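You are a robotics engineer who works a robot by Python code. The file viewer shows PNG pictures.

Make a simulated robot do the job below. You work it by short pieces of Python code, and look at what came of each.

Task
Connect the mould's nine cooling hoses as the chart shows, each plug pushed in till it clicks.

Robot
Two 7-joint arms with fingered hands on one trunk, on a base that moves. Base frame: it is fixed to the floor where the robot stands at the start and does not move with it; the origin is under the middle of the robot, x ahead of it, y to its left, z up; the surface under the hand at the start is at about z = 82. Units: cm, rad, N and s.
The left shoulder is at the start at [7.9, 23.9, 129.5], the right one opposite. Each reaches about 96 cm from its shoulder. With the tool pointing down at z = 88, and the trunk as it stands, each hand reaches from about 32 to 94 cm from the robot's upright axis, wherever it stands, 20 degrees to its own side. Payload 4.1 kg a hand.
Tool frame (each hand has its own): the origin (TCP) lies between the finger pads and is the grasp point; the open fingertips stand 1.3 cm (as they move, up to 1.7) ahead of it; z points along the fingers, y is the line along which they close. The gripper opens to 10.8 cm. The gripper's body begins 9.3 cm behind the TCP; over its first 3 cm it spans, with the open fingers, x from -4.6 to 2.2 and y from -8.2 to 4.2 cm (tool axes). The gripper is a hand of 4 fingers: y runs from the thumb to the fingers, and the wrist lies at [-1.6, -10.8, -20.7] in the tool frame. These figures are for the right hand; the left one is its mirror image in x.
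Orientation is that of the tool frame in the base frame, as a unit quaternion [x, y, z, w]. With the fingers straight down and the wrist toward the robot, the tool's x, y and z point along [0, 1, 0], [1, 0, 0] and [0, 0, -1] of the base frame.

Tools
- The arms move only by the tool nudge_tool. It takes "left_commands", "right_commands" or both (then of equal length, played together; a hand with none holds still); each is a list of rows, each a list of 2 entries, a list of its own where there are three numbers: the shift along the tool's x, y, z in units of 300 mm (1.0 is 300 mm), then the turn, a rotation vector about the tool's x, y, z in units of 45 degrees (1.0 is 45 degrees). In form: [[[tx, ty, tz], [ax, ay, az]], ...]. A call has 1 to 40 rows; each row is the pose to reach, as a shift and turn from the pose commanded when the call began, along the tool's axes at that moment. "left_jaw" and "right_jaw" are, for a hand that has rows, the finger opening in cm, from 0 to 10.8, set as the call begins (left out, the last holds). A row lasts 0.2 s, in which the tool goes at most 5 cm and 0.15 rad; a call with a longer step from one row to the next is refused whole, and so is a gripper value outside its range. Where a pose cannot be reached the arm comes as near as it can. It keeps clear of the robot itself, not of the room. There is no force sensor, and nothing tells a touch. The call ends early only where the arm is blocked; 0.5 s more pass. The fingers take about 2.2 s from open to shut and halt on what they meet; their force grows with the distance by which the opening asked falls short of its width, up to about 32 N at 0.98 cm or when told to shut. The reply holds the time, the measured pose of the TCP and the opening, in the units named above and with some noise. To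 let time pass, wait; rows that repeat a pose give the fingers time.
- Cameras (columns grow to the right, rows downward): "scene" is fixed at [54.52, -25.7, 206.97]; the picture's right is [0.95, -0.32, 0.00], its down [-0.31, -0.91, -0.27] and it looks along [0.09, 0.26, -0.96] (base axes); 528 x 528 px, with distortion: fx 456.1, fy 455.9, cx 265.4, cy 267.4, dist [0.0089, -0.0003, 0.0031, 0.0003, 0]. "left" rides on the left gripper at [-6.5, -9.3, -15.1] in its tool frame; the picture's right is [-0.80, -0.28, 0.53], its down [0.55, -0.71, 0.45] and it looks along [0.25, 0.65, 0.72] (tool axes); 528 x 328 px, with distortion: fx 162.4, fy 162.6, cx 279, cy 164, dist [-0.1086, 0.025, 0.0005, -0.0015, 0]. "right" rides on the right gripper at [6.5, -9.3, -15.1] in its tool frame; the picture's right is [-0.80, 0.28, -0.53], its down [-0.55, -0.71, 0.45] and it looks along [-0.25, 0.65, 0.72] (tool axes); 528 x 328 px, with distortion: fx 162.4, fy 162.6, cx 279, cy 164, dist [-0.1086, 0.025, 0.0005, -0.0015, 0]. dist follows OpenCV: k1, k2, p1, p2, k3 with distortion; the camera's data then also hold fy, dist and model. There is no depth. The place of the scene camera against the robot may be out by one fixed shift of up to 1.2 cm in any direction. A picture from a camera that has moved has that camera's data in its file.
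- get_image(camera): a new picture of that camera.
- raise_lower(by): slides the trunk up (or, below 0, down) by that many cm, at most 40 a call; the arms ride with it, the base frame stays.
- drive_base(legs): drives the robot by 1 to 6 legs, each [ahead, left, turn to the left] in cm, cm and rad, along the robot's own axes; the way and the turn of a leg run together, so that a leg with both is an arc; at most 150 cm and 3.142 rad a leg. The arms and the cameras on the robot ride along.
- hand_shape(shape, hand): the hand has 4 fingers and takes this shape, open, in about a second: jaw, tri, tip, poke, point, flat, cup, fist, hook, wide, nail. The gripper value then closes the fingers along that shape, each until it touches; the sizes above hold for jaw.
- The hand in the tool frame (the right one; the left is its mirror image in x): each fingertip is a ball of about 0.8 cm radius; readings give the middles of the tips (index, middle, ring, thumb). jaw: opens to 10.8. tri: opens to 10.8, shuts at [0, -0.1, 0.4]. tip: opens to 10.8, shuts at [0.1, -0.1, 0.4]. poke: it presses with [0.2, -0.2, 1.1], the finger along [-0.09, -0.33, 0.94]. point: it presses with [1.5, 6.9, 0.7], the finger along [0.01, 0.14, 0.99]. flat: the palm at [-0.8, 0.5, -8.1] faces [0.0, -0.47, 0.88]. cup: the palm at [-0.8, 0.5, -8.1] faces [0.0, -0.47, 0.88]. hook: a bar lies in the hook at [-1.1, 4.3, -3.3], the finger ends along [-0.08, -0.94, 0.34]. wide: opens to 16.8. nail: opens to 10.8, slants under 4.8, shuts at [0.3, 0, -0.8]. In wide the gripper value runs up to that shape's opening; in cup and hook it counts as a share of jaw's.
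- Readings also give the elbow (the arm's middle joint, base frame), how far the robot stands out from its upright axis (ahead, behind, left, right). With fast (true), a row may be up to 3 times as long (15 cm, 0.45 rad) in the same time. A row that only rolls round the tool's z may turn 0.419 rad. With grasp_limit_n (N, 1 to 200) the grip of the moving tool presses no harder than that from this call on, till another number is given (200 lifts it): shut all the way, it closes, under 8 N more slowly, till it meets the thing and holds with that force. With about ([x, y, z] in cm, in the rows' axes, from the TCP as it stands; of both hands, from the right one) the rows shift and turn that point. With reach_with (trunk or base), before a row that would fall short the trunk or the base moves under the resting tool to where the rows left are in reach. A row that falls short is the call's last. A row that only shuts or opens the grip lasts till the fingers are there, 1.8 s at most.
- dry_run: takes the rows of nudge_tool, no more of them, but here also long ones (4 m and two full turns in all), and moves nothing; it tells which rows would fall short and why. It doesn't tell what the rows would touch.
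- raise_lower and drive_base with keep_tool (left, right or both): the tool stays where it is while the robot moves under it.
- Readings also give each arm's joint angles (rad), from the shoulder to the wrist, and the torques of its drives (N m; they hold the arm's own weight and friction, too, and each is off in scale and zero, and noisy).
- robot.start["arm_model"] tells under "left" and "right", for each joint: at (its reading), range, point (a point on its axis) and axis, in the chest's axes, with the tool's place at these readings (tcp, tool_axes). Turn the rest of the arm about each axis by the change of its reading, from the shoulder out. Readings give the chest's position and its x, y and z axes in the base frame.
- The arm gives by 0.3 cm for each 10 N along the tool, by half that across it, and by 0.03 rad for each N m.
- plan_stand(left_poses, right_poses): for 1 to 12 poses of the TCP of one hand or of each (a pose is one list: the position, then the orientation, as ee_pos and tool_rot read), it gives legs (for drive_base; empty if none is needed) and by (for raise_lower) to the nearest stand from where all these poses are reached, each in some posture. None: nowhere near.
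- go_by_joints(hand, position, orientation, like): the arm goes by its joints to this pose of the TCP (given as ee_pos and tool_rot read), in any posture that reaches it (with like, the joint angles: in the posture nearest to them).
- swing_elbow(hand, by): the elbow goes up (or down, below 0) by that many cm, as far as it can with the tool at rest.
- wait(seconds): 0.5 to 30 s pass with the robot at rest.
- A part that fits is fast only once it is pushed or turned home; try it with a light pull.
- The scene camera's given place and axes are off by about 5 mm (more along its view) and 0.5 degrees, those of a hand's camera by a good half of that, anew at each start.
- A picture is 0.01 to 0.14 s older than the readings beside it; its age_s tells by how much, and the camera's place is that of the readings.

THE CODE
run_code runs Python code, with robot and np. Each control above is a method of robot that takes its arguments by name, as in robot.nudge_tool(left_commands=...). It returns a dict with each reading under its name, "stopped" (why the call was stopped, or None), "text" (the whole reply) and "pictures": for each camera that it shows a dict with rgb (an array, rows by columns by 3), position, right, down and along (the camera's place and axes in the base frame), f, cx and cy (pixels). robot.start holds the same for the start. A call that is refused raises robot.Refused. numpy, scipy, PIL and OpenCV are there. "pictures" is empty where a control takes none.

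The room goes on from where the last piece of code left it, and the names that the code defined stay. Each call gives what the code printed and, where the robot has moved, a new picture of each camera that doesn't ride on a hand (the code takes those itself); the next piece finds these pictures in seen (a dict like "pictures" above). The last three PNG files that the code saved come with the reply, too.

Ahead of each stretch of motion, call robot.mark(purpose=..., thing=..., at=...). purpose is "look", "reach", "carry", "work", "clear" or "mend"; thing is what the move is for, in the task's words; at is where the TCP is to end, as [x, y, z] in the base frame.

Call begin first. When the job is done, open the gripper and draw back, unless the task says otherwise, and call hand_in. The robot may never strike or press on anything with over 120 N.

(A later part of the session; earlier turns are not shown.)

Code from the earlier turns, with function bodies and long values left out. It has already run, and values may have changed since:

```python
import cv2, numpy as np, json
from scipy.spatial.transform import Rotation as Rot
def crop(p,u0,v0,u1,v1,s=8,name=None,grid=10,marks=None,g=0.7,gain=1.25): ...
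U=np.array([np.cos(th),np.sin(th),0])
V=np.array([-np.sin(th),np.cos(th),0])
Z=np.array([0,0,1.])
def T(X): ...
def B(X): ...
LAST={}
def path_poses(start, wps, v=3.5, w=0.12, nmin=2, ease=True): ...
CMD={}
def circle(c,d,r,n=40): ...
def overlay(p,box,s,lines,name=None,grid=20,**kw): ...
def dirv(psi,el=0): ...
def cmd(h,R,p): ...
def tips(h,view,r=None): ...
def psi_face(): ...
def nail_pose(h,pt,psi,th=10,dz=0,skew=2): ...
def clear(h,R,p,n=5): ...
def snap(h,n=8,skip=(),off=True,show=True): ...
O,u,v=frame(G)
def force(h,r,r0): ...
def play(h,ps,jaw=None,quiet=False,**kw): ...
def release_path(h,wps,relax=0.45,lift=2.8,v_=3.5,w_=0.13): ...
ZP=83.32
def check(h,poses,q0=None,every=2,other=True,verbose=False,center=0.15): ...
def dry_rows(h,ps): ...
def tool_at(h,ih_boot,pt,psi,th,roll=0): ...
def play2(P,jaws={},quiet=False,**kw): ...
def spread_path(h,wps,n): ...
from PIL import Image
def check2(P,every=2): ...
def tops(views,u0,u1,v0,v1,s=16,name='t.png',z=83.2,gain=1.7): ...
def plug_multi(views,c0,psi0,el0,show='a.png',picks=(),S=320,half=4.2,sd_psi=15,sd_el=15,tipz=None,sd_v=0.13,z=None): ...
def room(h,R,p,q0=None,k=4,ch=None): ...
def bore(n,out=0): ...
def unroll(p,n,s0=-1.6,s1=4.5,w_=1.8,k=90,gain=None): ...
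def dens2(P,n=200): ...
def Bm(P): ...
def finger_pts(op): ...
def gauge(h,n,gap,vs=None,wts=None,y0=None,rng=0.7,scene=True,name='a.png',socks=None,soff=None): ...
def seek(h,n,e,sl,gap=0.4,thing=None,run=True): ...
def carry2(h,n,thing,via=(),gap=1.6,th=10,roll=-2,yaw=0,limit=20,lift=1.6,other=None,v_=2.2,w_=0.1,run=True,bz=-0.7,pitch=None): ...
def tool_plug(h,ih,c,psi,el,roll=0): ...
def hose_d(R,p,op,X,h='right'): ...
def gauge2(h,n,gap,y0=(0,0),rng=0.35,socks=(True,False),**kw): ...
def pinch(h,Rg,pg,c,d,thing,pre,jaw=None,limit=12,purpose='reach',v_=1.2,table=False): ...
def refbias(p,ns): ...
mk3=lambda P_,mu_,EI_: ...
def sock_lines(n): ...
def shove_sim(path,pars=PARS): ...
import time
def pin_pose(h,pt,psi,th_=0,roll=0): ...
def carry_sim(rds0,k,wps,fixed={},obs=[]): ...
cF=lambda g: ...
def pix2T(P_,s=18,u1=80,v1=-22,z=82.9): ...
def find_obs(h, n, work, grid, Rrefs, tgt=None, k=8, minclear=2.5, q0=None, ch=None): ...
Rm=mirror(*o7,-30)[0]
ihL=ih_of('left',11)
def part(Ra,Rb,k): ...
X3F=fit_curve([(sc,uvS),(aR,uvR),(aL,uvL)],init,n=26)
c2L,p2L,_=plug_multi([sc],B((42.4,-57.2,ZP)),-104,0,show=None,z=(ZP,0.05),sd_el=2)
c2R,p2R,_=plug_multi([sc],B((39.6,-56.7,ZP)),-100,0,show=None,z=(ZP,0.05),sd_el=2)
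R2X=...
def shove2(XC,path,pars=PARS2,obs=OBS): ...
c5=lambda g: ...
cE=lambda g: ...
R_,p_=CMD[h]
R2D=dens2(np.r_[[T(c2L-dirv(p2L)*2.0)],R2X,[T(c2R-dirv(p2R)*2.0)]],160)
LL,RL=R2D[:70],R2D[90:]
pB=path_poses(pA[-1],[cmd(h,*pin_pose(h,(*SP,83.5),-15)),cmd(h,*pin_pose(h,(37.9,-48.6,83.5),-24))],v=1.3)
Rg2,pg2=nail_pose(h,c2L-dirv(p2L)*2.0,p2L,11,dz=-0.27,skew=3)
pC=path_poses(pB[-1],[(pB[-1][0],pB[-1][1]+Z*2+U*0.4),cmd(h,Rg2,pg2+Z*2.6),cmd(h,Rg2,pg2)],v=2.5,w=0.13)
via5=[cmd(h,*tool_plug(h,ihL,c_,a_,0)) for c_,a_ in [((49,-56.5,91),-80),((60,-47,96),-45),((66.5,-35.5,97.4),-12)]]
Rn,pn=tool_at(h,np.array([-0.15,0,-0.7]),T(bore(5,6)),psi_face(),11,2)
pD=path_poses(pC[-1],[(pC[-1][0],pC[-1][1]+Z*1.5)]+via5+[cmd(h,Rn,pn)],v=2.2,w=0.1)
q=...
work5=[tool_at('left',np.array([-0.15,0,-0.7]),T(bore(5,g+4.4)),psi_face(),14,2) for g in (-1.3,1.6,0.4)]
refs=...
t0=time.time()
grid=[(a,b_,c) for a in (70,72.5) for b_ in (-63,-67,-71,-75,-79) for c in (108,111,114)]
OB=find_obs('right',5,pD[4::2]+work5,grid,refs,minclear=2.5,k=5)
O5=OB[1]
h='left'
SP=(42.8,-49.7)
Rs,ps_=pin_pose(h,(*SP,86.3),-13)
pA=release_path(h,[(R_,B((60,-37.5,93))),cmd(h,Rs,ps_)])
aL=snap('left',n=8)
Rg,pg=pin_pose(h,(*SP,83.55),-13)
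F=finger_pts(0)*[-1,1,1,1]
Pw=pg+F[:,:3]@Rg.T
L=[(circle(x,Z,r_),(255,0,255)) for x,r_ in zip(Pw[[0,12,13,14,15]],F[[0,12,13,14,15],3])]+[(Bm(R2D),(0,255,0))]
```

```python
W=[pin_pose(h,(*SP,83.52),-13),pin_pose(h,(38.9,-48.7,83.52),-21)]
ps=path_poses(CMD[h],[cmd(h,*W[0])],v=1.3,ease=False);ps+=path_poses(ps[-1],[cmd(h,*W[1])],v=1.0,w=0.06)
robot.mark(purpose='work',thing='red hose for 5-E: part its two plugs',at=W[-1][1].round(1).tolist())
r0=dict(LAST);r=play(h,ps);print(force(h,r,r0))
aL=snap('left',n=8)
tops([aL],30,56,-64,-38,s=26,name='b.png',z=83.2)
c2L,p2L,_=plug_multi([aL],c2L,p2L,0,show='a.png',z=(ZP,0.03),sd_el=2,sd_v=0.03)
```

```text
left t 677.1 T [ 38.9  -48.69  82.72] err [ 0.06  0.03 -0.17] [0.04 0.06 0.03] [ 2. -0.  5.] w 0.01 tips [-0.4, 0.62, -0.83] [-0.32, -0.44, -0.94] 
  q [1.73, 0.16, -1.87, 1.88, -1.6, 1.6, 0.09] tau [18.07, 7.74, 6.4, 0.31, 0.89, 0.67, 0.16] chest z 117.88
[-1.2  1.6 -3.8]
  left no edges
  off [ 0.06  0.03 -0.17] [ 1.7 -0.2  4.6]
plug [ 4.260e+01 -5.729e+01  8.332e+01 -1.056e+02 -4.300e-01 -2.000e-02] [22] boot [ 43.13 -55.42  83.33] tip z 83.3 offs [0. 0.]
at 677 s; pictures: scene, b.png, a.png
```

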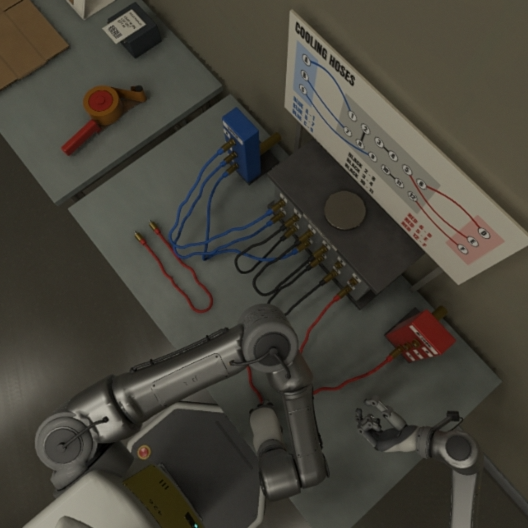

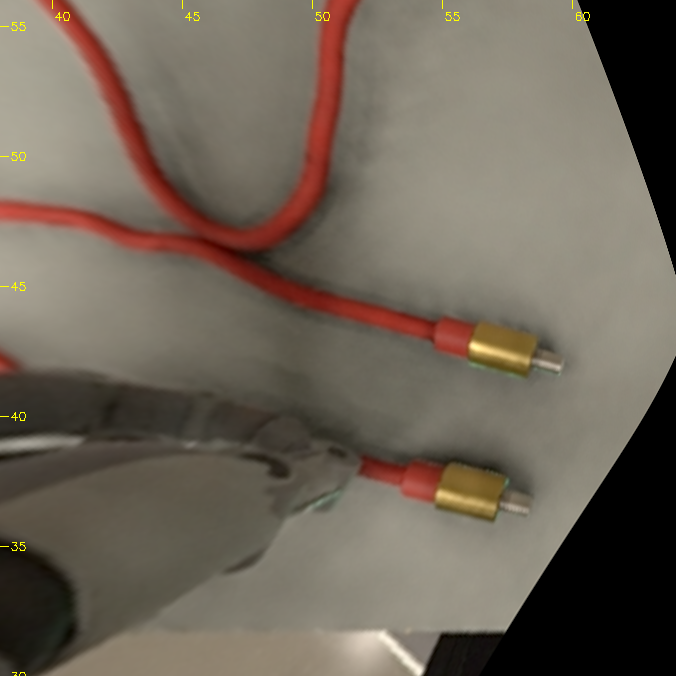

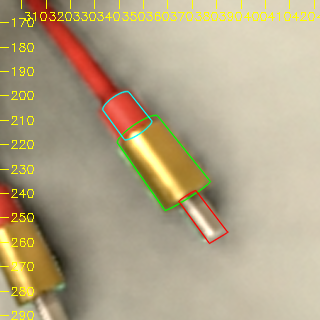

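```python
R_,p_=CMD[h]
Rg2,pg2=nail_pose(h,c2L-dirv(p2L)*2.0,p2L,11,dz=-0.27,skew=3)
pC=path_poses(CMD[h],[(R_,p_+Z*2.0+U*0.3),cmd(h,Rg2,pg2+Z*2.6)],v=2.5,w=0.13)
pR=spread_path('right',[cmd('right',*O5)],len(pC)-3)
check2({'left':pC,'right':[CMD['right']]*3+pR})
robot.mark(purpose='reach',thing='red hose plug for port 5',at=pg2.round(1).tolist())
r=play(h,pC[:2],quiet=True);r=play2({'left':pC[2:],'right':pR},jaws={'left':2.4})
aL=snap('left',n=10);aR=snap('right',n=8)
tops([aL],30,56,-64,-38,s=26,name='b.png',z=83.2)
c2L,p2L,_=plug_multi([aL],c2L,p2L,0,show='a.png',z=(ZP,0.03),sd_el=2,sd_v=0.03)
crop(aR,0,0,528,328,s=2,gain=1.8,grid=50,name='c.png')
```

```text
rows 14 margins {'left': np.float64(0.3), 'right': np.float64(0.5)} ik 0.0 {'left': [1.9, 0.3, -2.0, 2.2, -2.5, 1.1, -0.6], 'right': [1.2, 0.9, -1.2, 1.3, -0.7, 1.5, -0.7]}
  arms (10.8, (13, 'mcp', 'mid')) [(1.6, ('l', 'thumbIP', 'table'), 0), (2.0, ('l', 'dip', 'table'), 0), (2.4, ('l', 'mid', 'table'), 0), (2.9, ('l', 'ring', 'table'), 0), (3.7, ('l', 'ring', 'h_r3'), 10), (3.9, ('l', 'pip', 'table'), 0)]
left t 681.1 T [ 43.22 -55.45  85.33] err [ 0.05  0.07 -0.09] [ 0.12 -0.07  0.02] [ 2. -2. -1.] w 2.54 tips [-0.2, 2.03, -0.72] [0.09, -1.98, -0.93] 
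  q [1.94, 0.31, -1.97, 2.22, -2.47, 1.1, -0.6] tau [18.01, 8.8, 5.94, 0.12, 0.0, 0.48, 0.16] chest z 117.86
right t 681.1 T [ 59.1  -54.47 102.51] err [-0.08  0.19  0.11] [ 0.09  0.25 -0.16] [1. 0. 0.] w 2.41 tips [0.15, 2.0, -0.84] [0.0, -2.04, -0.87] 
  q [1.15, 0.86, -1.11, 1.36, -0.78, 1.53, -0.65] tau [21.32, 8.18, 8.87, 1.29, 1.14, -0.06, -0.18] chest z 117.86
  left edges 80 0 mad 0.09 corr [-0.12 -0.02 -0.18] [ 2.2 -0.8  1.8] bias [0.19 0.  ]
  off [0.04 0.15 0.12] [ 2.2 -3.8 -2.6]
  right edges 10 15 mad 0.12 corr [-0.17  0.25  0.02] [-1.  -0.5 -2.3] bias [ 0.6  -0.28]
  off [0.03 0.47 0.24] [ 3.4 -0.4  0.2]
plug [  42.47  -57.17   83.32 -105.35    0.25    0.11] [22] boot [ 42.98 -55.29  83.31] tip z 83.33 offs [ 0. -0.]
at 681 s; pictures: scene, b.png, a.png, c.png
```

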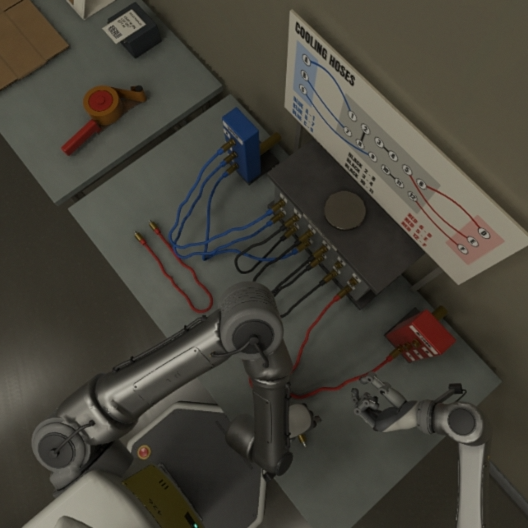

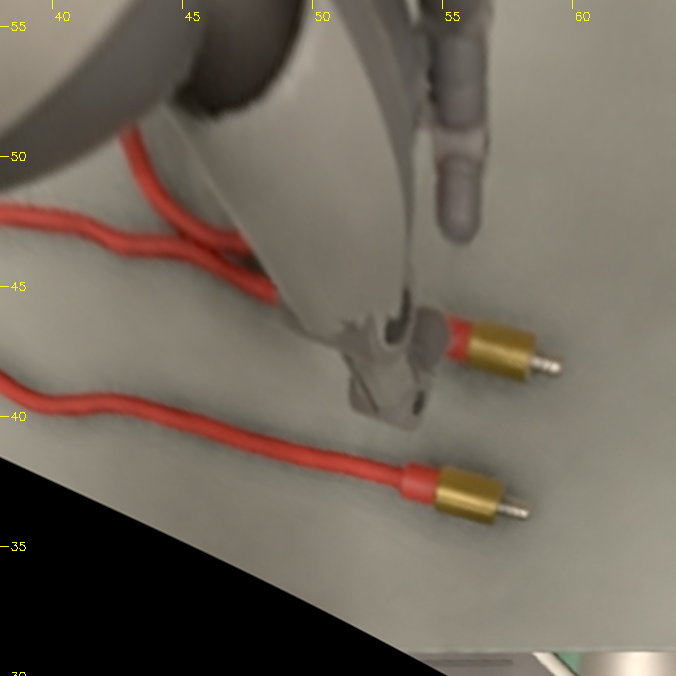

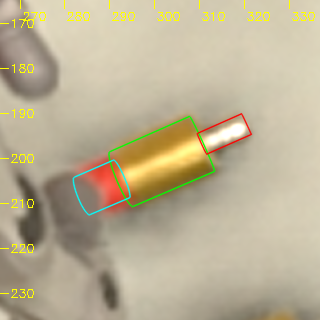

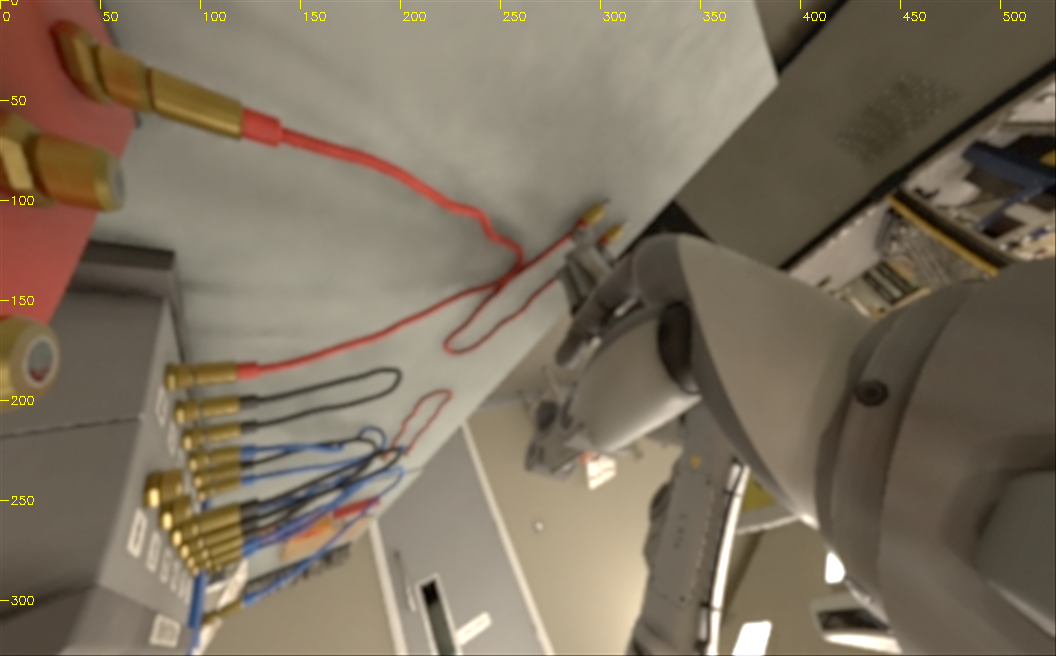

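```python
d=dirv(p2L);Rg2,pg2=nail_pose(h,c2L-d*2.0,p2L,11,dz=-0.28,skew=3)
b=pinch(h,Rg2,pg2,c2L,d,'red hose plug for port 5',pg2+Z*1.0)
```

```text
down F [-0.4  0.5  0.5] [-0.2, 2.03, -0.72] [0.09, -1.98, -0.93]
true-aim [ 0.01  0.08 -0.02]
shut w 0.94 [-0.27, 1.13, -0.79] [-0.18, -1.19, -0.89] F [-0.5  0.3  0.5]
at 684 s; pictures: scene, a.png
```

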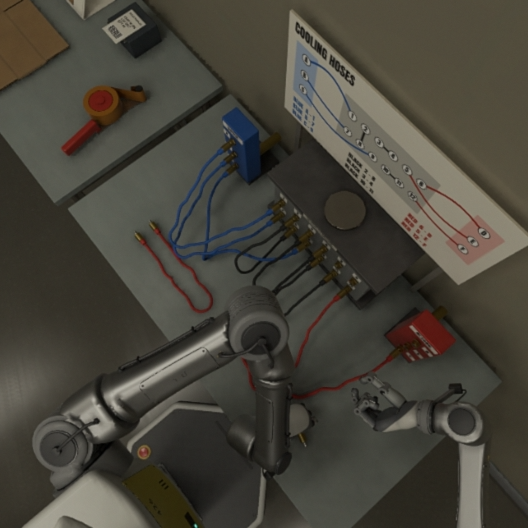

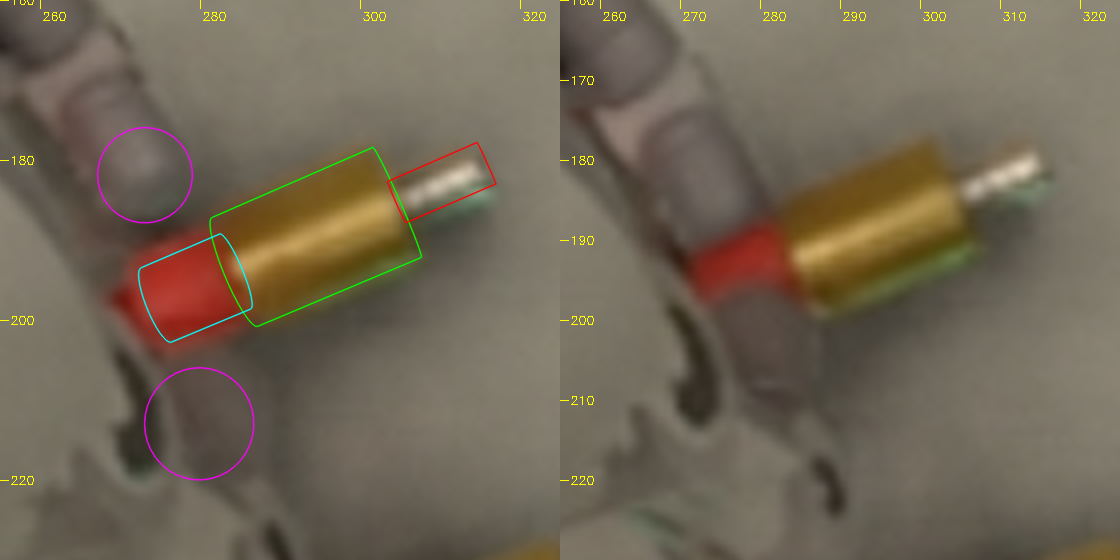

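```python
via5=[cmd(h,*tool_plug(h,ihL,c_,a_,e_)) for c_,a_,e_ in [((48,-56.8,90.8),-82,9),((59.5,-47.0,96),-47,8),((66.3,-35.5,97.5),-14,2)]]
ps=carry2(h,5,'red hose plug for port 5',via5,gap=1.6,th=12,roll=-2,yaw=0,lift=1.8,run=False);check2({'left':ps,'right':[CMD['right']]},every=1)
Rs_,ps_=tool_at(h,np.array([-0.15,0,-0.7]),T(bore(5,4.4-1.5)),psi_face(),12,2);print('seat',room(h,Rs_,ps_),clear(h,Rs_,ps_))
for th_ in (4,0): Rs_,ps_=tool_at(h,np.array([-0.15,0,-0.7]),T(bore(5,4.4-1.5)),psi_face(),th_,2);print('seat',th_,room(h,Rs_,ps_))
```

```text
rows 24 margin 0.3 ik err 0.0 q end [1.83, 0.67, -1.93, 1.37, -1.63, 1.58, -0.51]
   [(0.9, ('thumbIP', 'table'), 0), (1.3, ('dip', 'table'), 0), (1.4, ('mid', 'table'), 0), (1.5, ('ring', 'table'), 0), (1.6, ('mid', 'h_k1'), 23), (2.0, ('ring', 'h_k1'), 23), (2.1, ('dip', 'h_k1'), 23)]
  dry: every row is in reach
rows 24 margins {'left': np.float64(0.3), 'right': np.float64(0.47)} ik 0.0 {'left': [1.8, 0.7, -1.9, 1.4, -1.6, 1.6, -0.5], 'right': [1.3, 0.9, -1.3, 1.4, -0.7, 1.5, -0.7]}
  arms (5.5, (7, 'mcp', 'mid')) [(0.9, ('l', 'thumbIP', 'table'), 0), (1.3, ('l', 'dip', 'table'), 0), (1.4, ('l', 'mid', 'table'), 0), (1.5, ('l', 'ring', 'table'), 0), (1.6, ('l', 'mid', 'h_k1'), 23), (2.0, ('l', 'ring', 'h_k1'), 23)]
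seat (0.5, [(1.2, ('mid', 'p4')), (1.5, ('dip', 'p4')), (1.7, ('ring', 'h_k1')), (2.0, ('pip', 'p4'))]) [(1.15, 'mid', 'p4'), (1.51, 'dip', 'p4'), (1.69, 'ring', 'h_k1'), (2.04, 'pip', 'p4'), (2.07, 'thumbIP', 's6')]
seat 4 (0.46, [(1.2, ('mid', 'p4')), (1.5, ('dip', 'p4')), (1.9, ('pip', 'p4')), (2.0, ('mcp', 'top'))])
seat 0 (0.43, [(1.2, ('mid', 'p4')), (1.4, ('dip', 'p4')), (1.5, ('mcp', 'top')), (1.6, ('thenar', 'top'))])
at 684 s; pictures: scene
```

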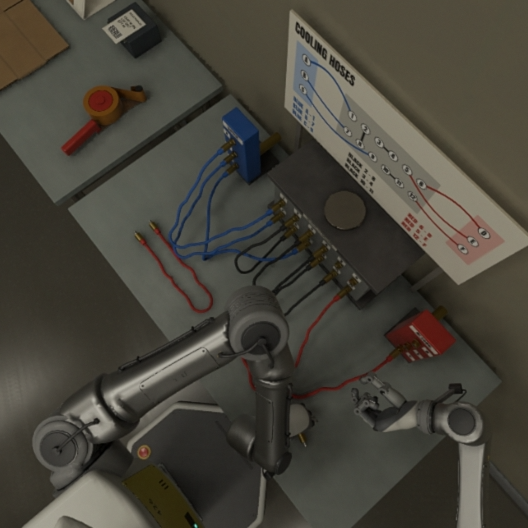

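```python
r=carry2(h,5,'red hose plug for port 5',via5,gap=1.6,th=11,roll=-2,yaw=0,lift=1.8)
e,sl=gauge2(h,5,1.6,rng=0.8)
Image.fromarray(np.vstack([crop(p,0,0,528,328,s=2,gain=1.8,grid=50) for p in gauge.vs])).save('c.png')
```

```text
w 0.73 [-0.91, 1.05, -0.84] [-0.23, -1.15, -0.93]
  off [ 0.02  0.14 -0.06] [-5.  -4.1 -0.6]
   left [0.84 0.54] sock 0.0 [0.32 0.33] | front 2.82 y -0.46 slope -7 tip -0.62 [0.38 0.34]
   right [0.29 0.96] sock 0.0 [0.   0.16] | front 2.86 y 0.26 slope 2 tip 0.31 [0.3  0.28]
  GAUGE tip gap,left,up [ 1.62 -1.17  0.67] heading,el [-12.    5.7] resid [-0. -0.] w 0.73
at 690 s; pictures: scene, a.png, b.png, c.png
```

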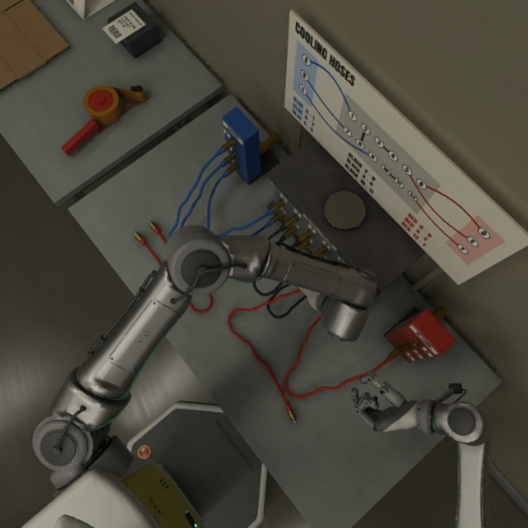

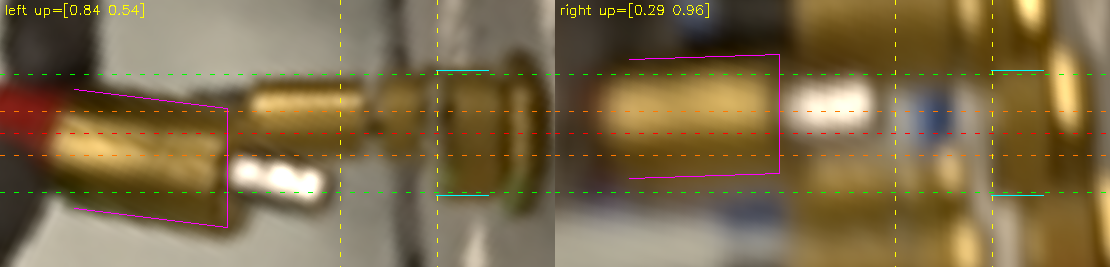

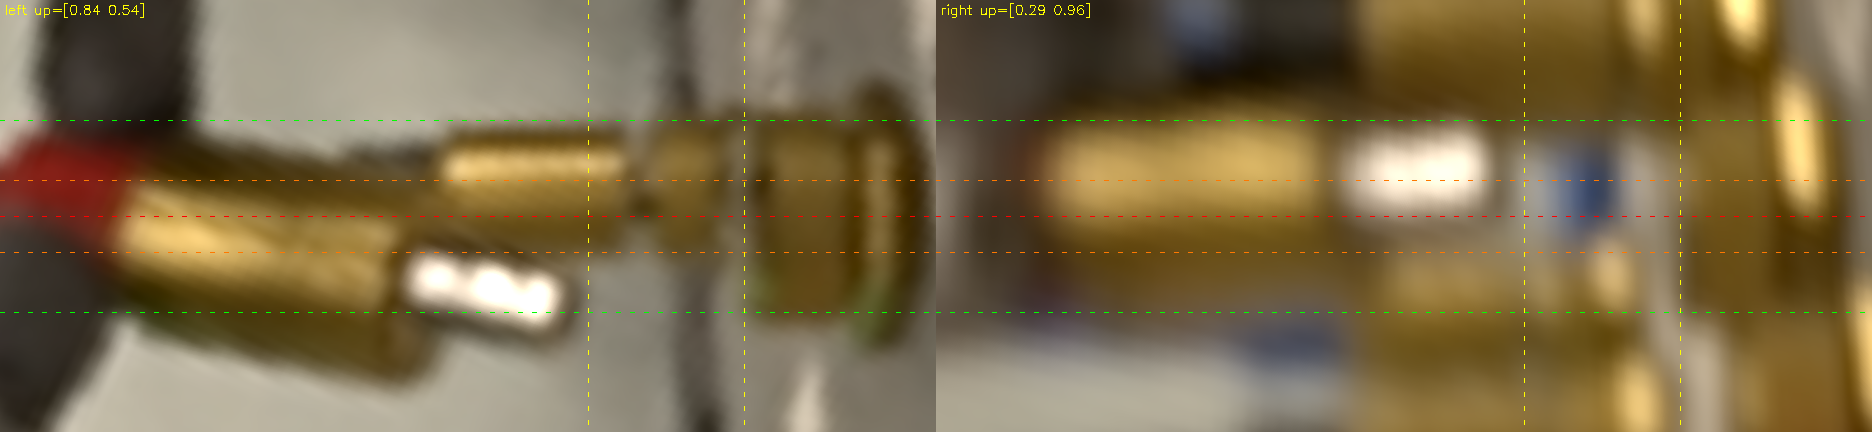

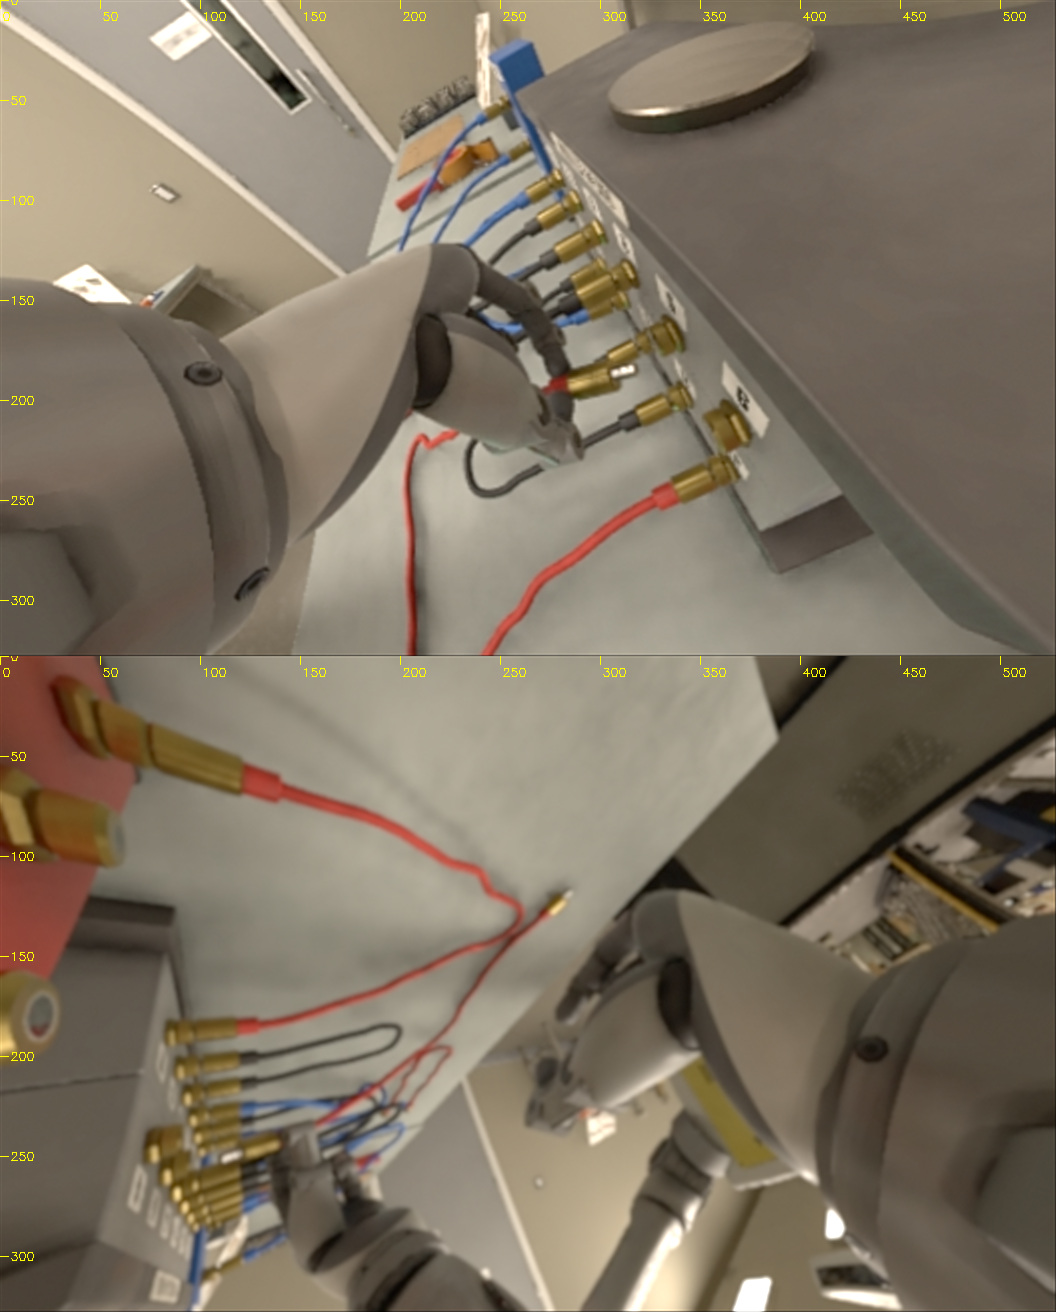

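```python
refbias(gauge.vs[1],[4,11,12])
e=np.array([1.6,-1.3,0.7]);sl=np.array([-16.0,6.5])
W=seek(h,5,e,sl,gap=0.55,run=False);check(h,path_poses(CMD[h],[W],v=0.55,w=0.06))
```

```text
reference plugs [(4, np.float64(-0.02), -7, [-0.05, 0.3]), (11, np.float64(-0.12), 0, [0.22, 0.25]), (12, np.float64(-0.14), 2, [0.26, 0.26])]
  seat clear [(0.96, 'thenar', 'top'), (1.26, 'thumbIP', 's6'), (1.58, 'dip', 'p4')] (0.27, [(1.0, ('thenar', 'top')), (1.3, ('thumbIP', 's6'))])
rows 8 margin 0.28 ik err 0.0 q end [1.8, 0.55, -1.99, 1.06, -1.4, 1.73, -0.56]
   [(1.7, ('mid', 'h_k1'), 0), (2.1, ('dip', 'h_k1'), 7), (2.1, ('ring', 'h_k1'), 0), (2.5, ('pip', 'h_k1'), 6), (3.1, ('thenar', 'top'), 7), (3.1, ('thumbIP', 's6'), 7), (3.8, ('thenar', 's6'), 6)]
at 690 s; pictures: none, as the robot has not moved
```

```python
e=np.array([1.6,-1.4,0.82])
r=seek(h,5,e,sl,gap=0.55,thing='red hose plug for port 5');print(LAST[h+'_fingertips'][0],LAST[h+'_fingertips'][3])
e,sl=gauge2(h,5,0.55,rng=0.5,soff={1:-0.13});refbias(gauge.vs[1],[4,11,12])
```

```text
seat clear [(1.0, 'thenar', 'top'), (1.34, 'thumbIP', 's6'), (1.47, 'dip', 'p4')] (0.28, [(1.0, ('thenar', 'top')), (1.3, ('thumbIP', 's6'))])
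[-0.31, 1.1, -0.81] [-0.15, -1.16, -0.87]
  off [ 0.03  0.14 -0.12] [-0.5 -2.9 -1.4]
   left [0.87 0.49] sock 0.42 [0. 0.] | front 1.75 y 0.08 slope 7 tip 0.24 [0.35 0.34]
   right [0.29 0.96] sock -0.13 [0.01 0.15] | front 1.79 y 0.05 slope -3 tip -0.02 [0.09 0.17]
  GAUGE tip gap,left,up [ 0.42  0.35 -0.12] heading,el [11.9 -6.7] resid [0. 0.] w 0.71
  reference plugs [(4, np.float64(0.2), -5, [0.02, 0.14]), (11, np.float64(-0.14), 1, [0.23, 0.24]), (12, np.float64(-0.18), 2, [0.27, 0.27])]
at 692 s; pictures: scene, a.png, b.png
```

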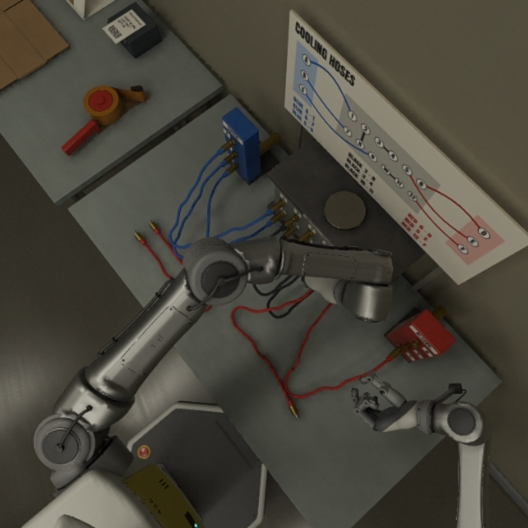

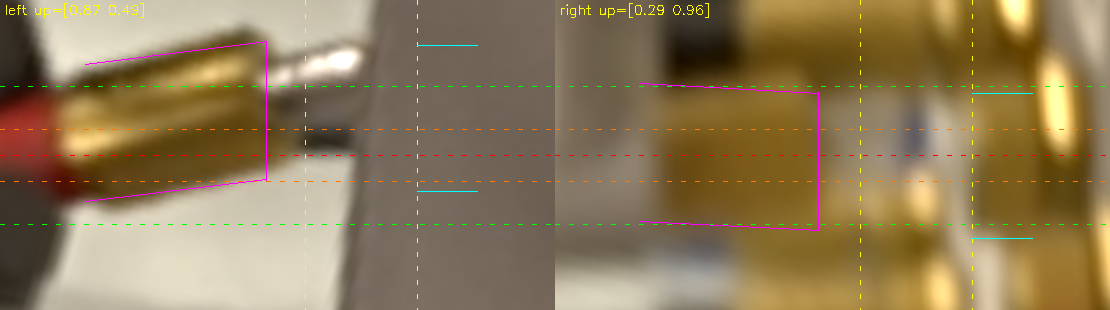

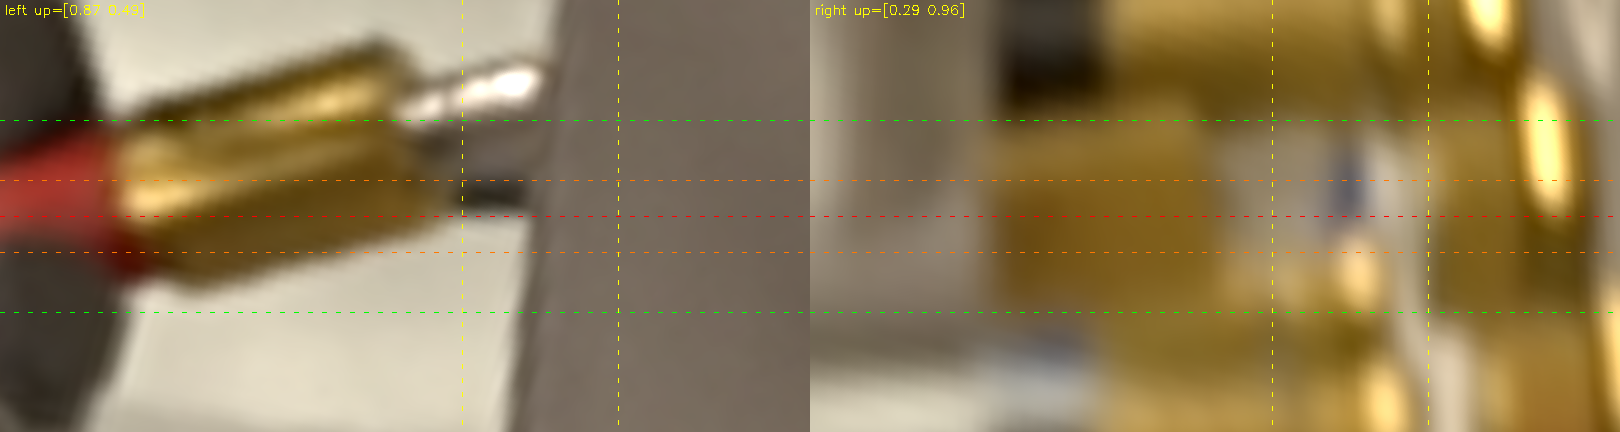

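```python
aL=snap('left',n=16,off=False);aR=snap('right',n=24,off=False)
c0=bore(5,2.95)+v*0.3
cP,pP,eP=plug_multi([aL,aR],c0,psi_face()+16,0,show='a.png',S=420,sd_v=0.1)
print('rel',T(cP-bore(5)),psi_face())
Image.fromarray(np.hstack([crop(aR,70,215,170,285,s=9,gain=2.2,g=0.8),crop(aL,250,150,340,220,s=9,gain=2.0,g=0.8)])).save('b.png')
for i in range(3):
    r=robot.get_image(camera='left');print(r.get('left_fingertips'),r.get('left_gripper_width'))
```

```text
left no edges
  right edges 10 12 mad 0.09 corr [-0.18  0.26  0.01] [-1.5  0.3 -1.5] bias [ 0.59 -0.17]
plug [ 72.19 -30.57  97.4   15.73   9.16   0.  ] [19, 11] boot [ 70.34 -31.09  97.09] tip z 97.8 offs [-0.02  0.    0.02 -0.02]
rel [-3.14443206  0.31286931  0.03376366] 0.2796711563959491
None None
None None
None None
at 692 s; pictures: a.png, b.png
```

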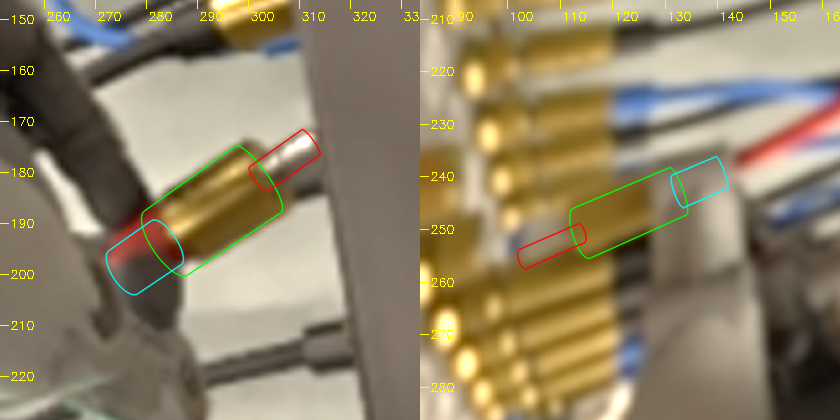

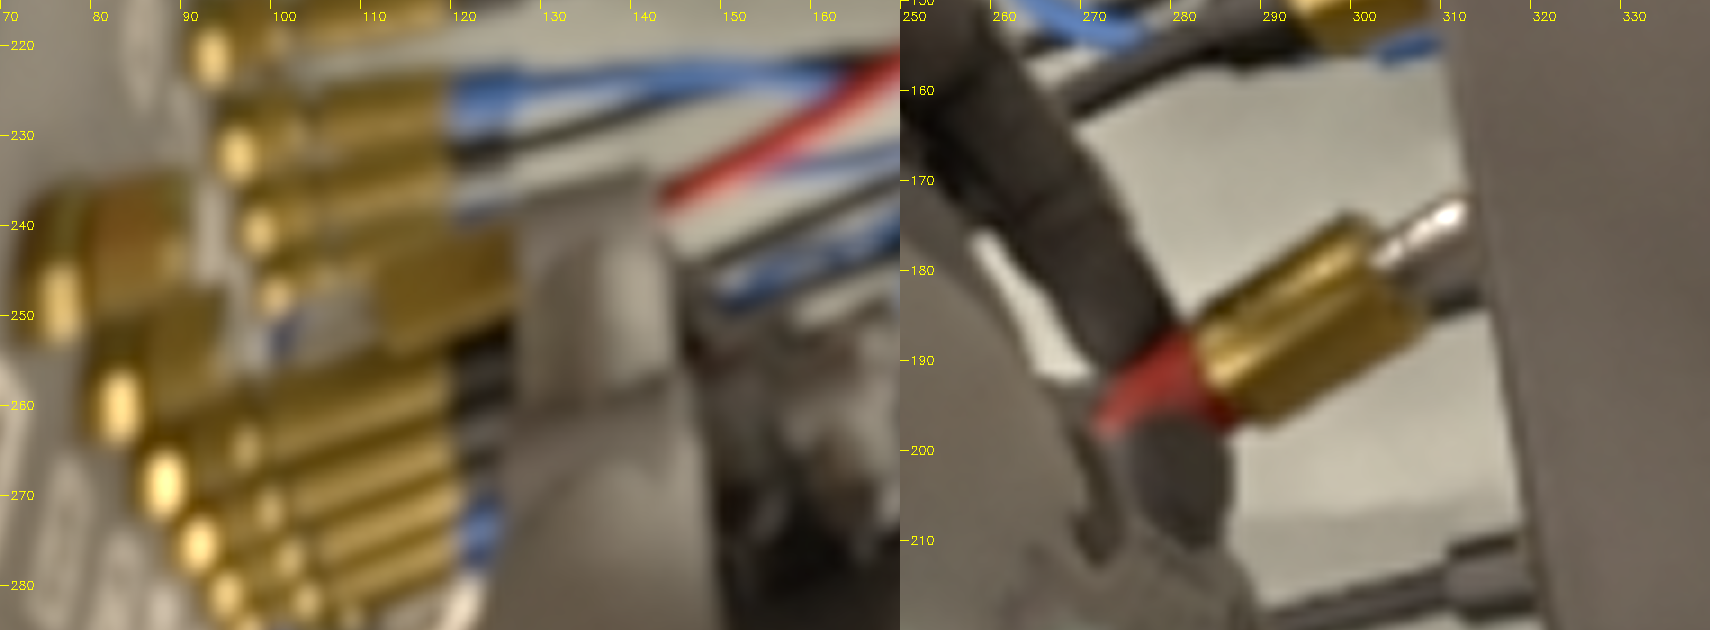

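```python
r=seek(h,5,np.array([0.72,0.88,0.52]),np.array([14.5,0.0]),gap=0.5,thing='red hose plug for port 5');print(LAST[h+'_fingertips'][0],LAST[h+'_fingertips'][3])
e,sl=gauge2(h,5,0.5,rng=0.5,soff={1:-0.15});refbias(gauge.vs[1],[11,12])
aL,aR=gauge.vs
Image.fromarray(np.hstack([crop(aR,70,215,170,285,s=9,gain=2.2,g=0.8),crop(aL,250,150,350,220,s=9,gain=2.0,g=0.8)])).save('c.png')
```

```text
seat clear [(0.55, 'mid', 'p4'), (0.95, 'dip', 'p4'), (0.97, 'pip', 'p4')] (0.39, [(0.5, ('mid', 'p4')), (1.0, ('dip', 'p4'))])
[-0.31, 1.1, -0.81] [-0.24, -1.14, -0.91]
  off [ 0.23  0.09 -0.2 ] [ 3.5 -0.1  4. ]
   left [0.81 0.58] sock -0.2 [0.36 0.36] | front 1.28 y -0.06 slope 2 tip -0.01 [0.35 0.31]
   right [0.29 0.96] sock -0.15 [0.01 0.15] | front 1.62 y -0.35 slope 9 tip -0.14 [0.21 0.13]
  GAUGE tip gap,left,up [ 0.01  0.12 -0.18] heading,el [-5.4 11. ] resid [0. 0.] w 0.65
  reference plugs [(11, np.float64(-0.1), 1, [0.23, 0.24]), (12, np.float64(-0.14), 1, [0.26, 0.27])]
at 693 s; pictures: scene, a.png, b.png, c.png
```

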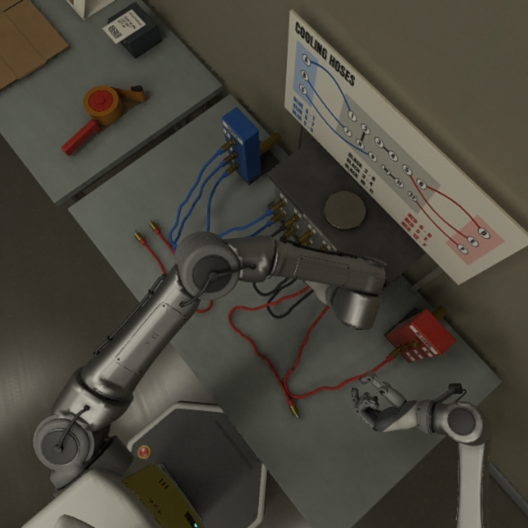

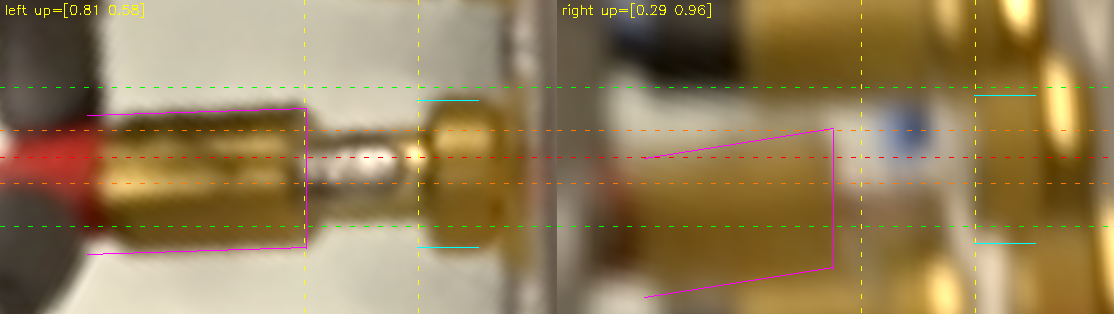

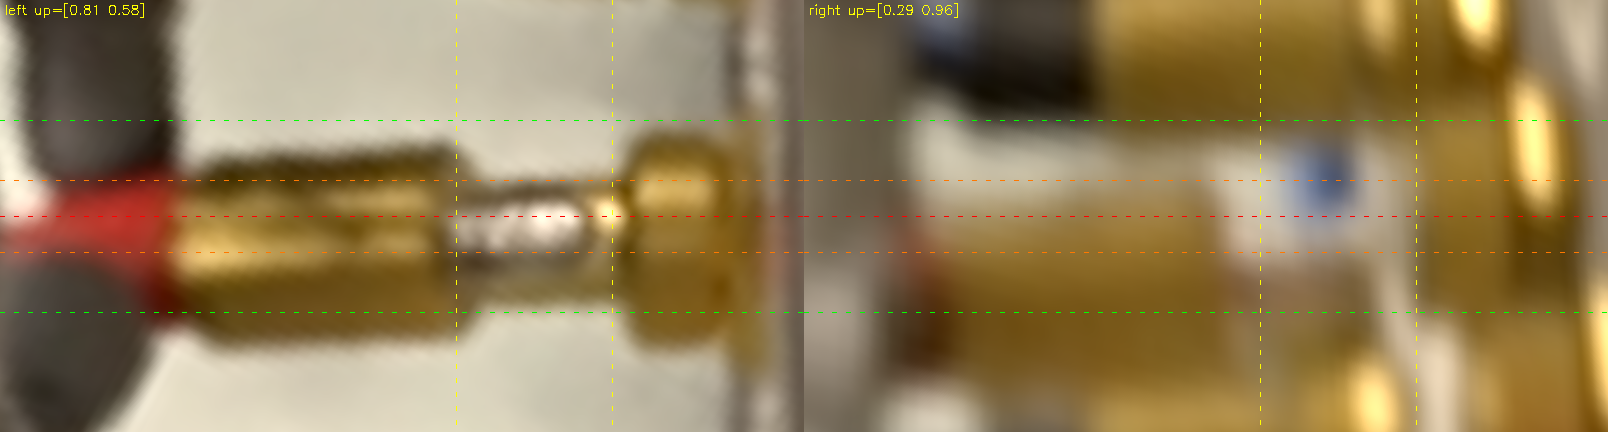

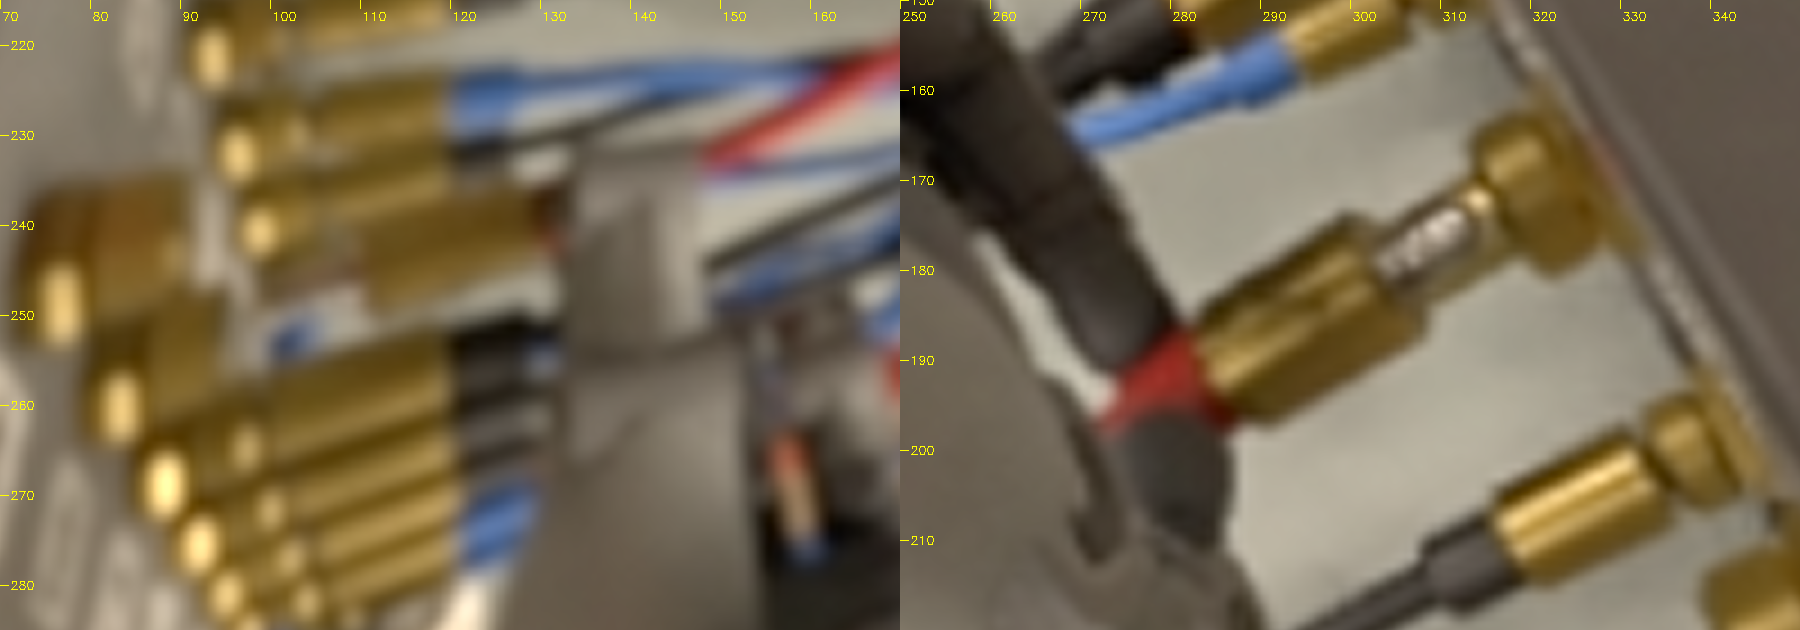

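```python
Rt,t=aL['tool'];tp=tips(h,aL);bt=(tp[0]+tp[1])/2;print('nails mid rel. mouth',T(bt-bore(5)).round(2),'cmd',T(CMD[h][1]+CMD[h][0]@[-0.27,0,-0.85]-bore(5)).round(2),'x axis',T(-Rt[:,0]).round(3),'y',T(Rt[:,1]).round(3))
aR=snap('right',n=30,off=False)
Image.fromarray(np.hstack([unroll(aR,5,s1=5.5,k=130),unroll(aR,6,s1=5.5,k=130)])).save('a.png')
L=[]
for n in (4,5,6,11,12,10,9): L+=sock_lines(n)[:1]
overlay(aR,(60,190,160,280),11,L,name='b.png',gain=2.2,g=0.8)
```

```text
nails mid rel. mouth [-4.77  0.29 -0.97] cmd [-5.    0.22 -0.78] x axis [0.997 0.029 0.076] y [-0.033  0.998  0.052]
  right edges 9 6 mad 0.09 corr [-0.07  0.27 -0.01] [-1.7 -0.5  0.1] bias [ 0.56 -0.13]
at 693 s; pictures: a.png, b.png
```

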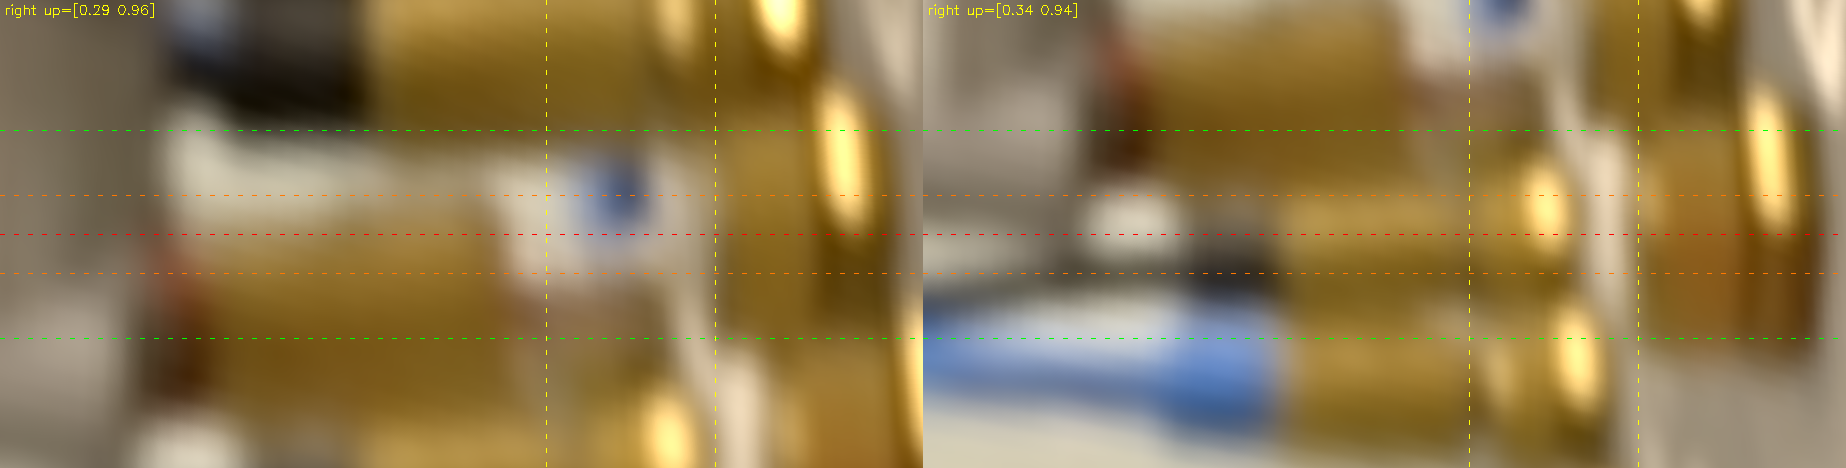

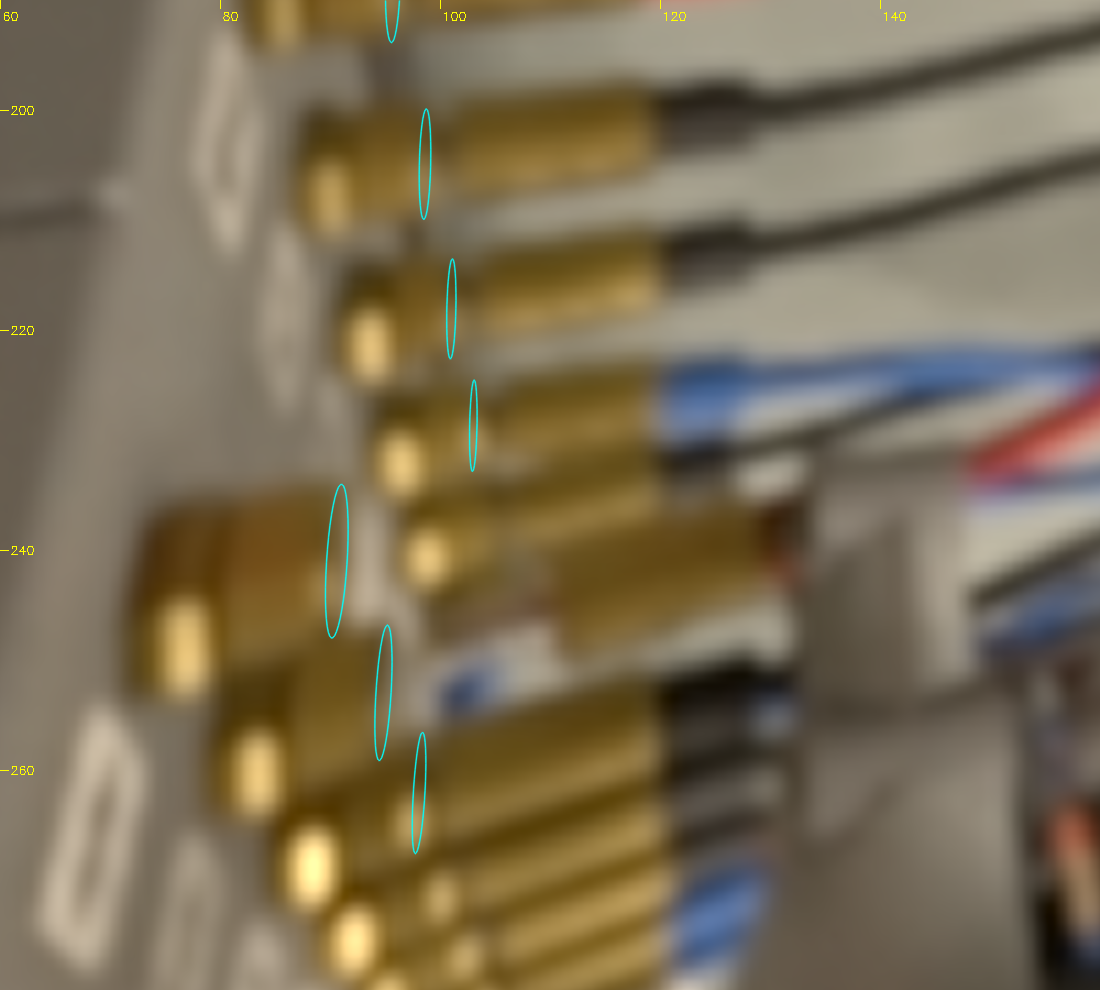

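```python
r=seek(h,5,np.array([0.34,0.82,-0.96]),np.array([4.5,-1.8]),gap=0.42,thing='red hose plug for port 5');print(LAST[h+'_fingertips'][0],LAST[h+'_fingertips'][3])
e,sl=gauge2(h,5,0.42,rng=0.35)
aL,aR=gauge.vs;tp=tips(h,aL);print('nails mid',T((tp[0]+tp[1])/2-bore(5)).round(2))
```

```text
seat clear [(1.09, 'mid', 'p4'), (1.51, 'dip', 'p4'), (1.69, 'ring', 'h_k1')] (0.43, [(1.1, ('mid', 'p4')), (1.5, ('dip', 'p4'))])
[-0.31, 1.1, -0.81] [-0.24, -1.14, -0.91]
  off [0.14 0.2  0.06] [-5.3  2.5  3.2]
   left [0.82 0.57] sock 0.0 [0.36 0.34] | front 1.62 y -0.07 slope 1 tip -0.05 [0.4  0.36]
   right [0.29 0.96] sock 0.0 [0.   0.17] | front 1.62 y -0.03 slope -5 tip -0.14 [0.09 0.16]
  GAUGE tip gap,left,up [ 0.33  0.06 -0.17] heading,el [ 6.1 -7. ] resid [-0. -0.] w 0.65
nails mid [-4.96 -0.07  0.1 ]
at 694 s; pictures: scene, a.png, b.png
```

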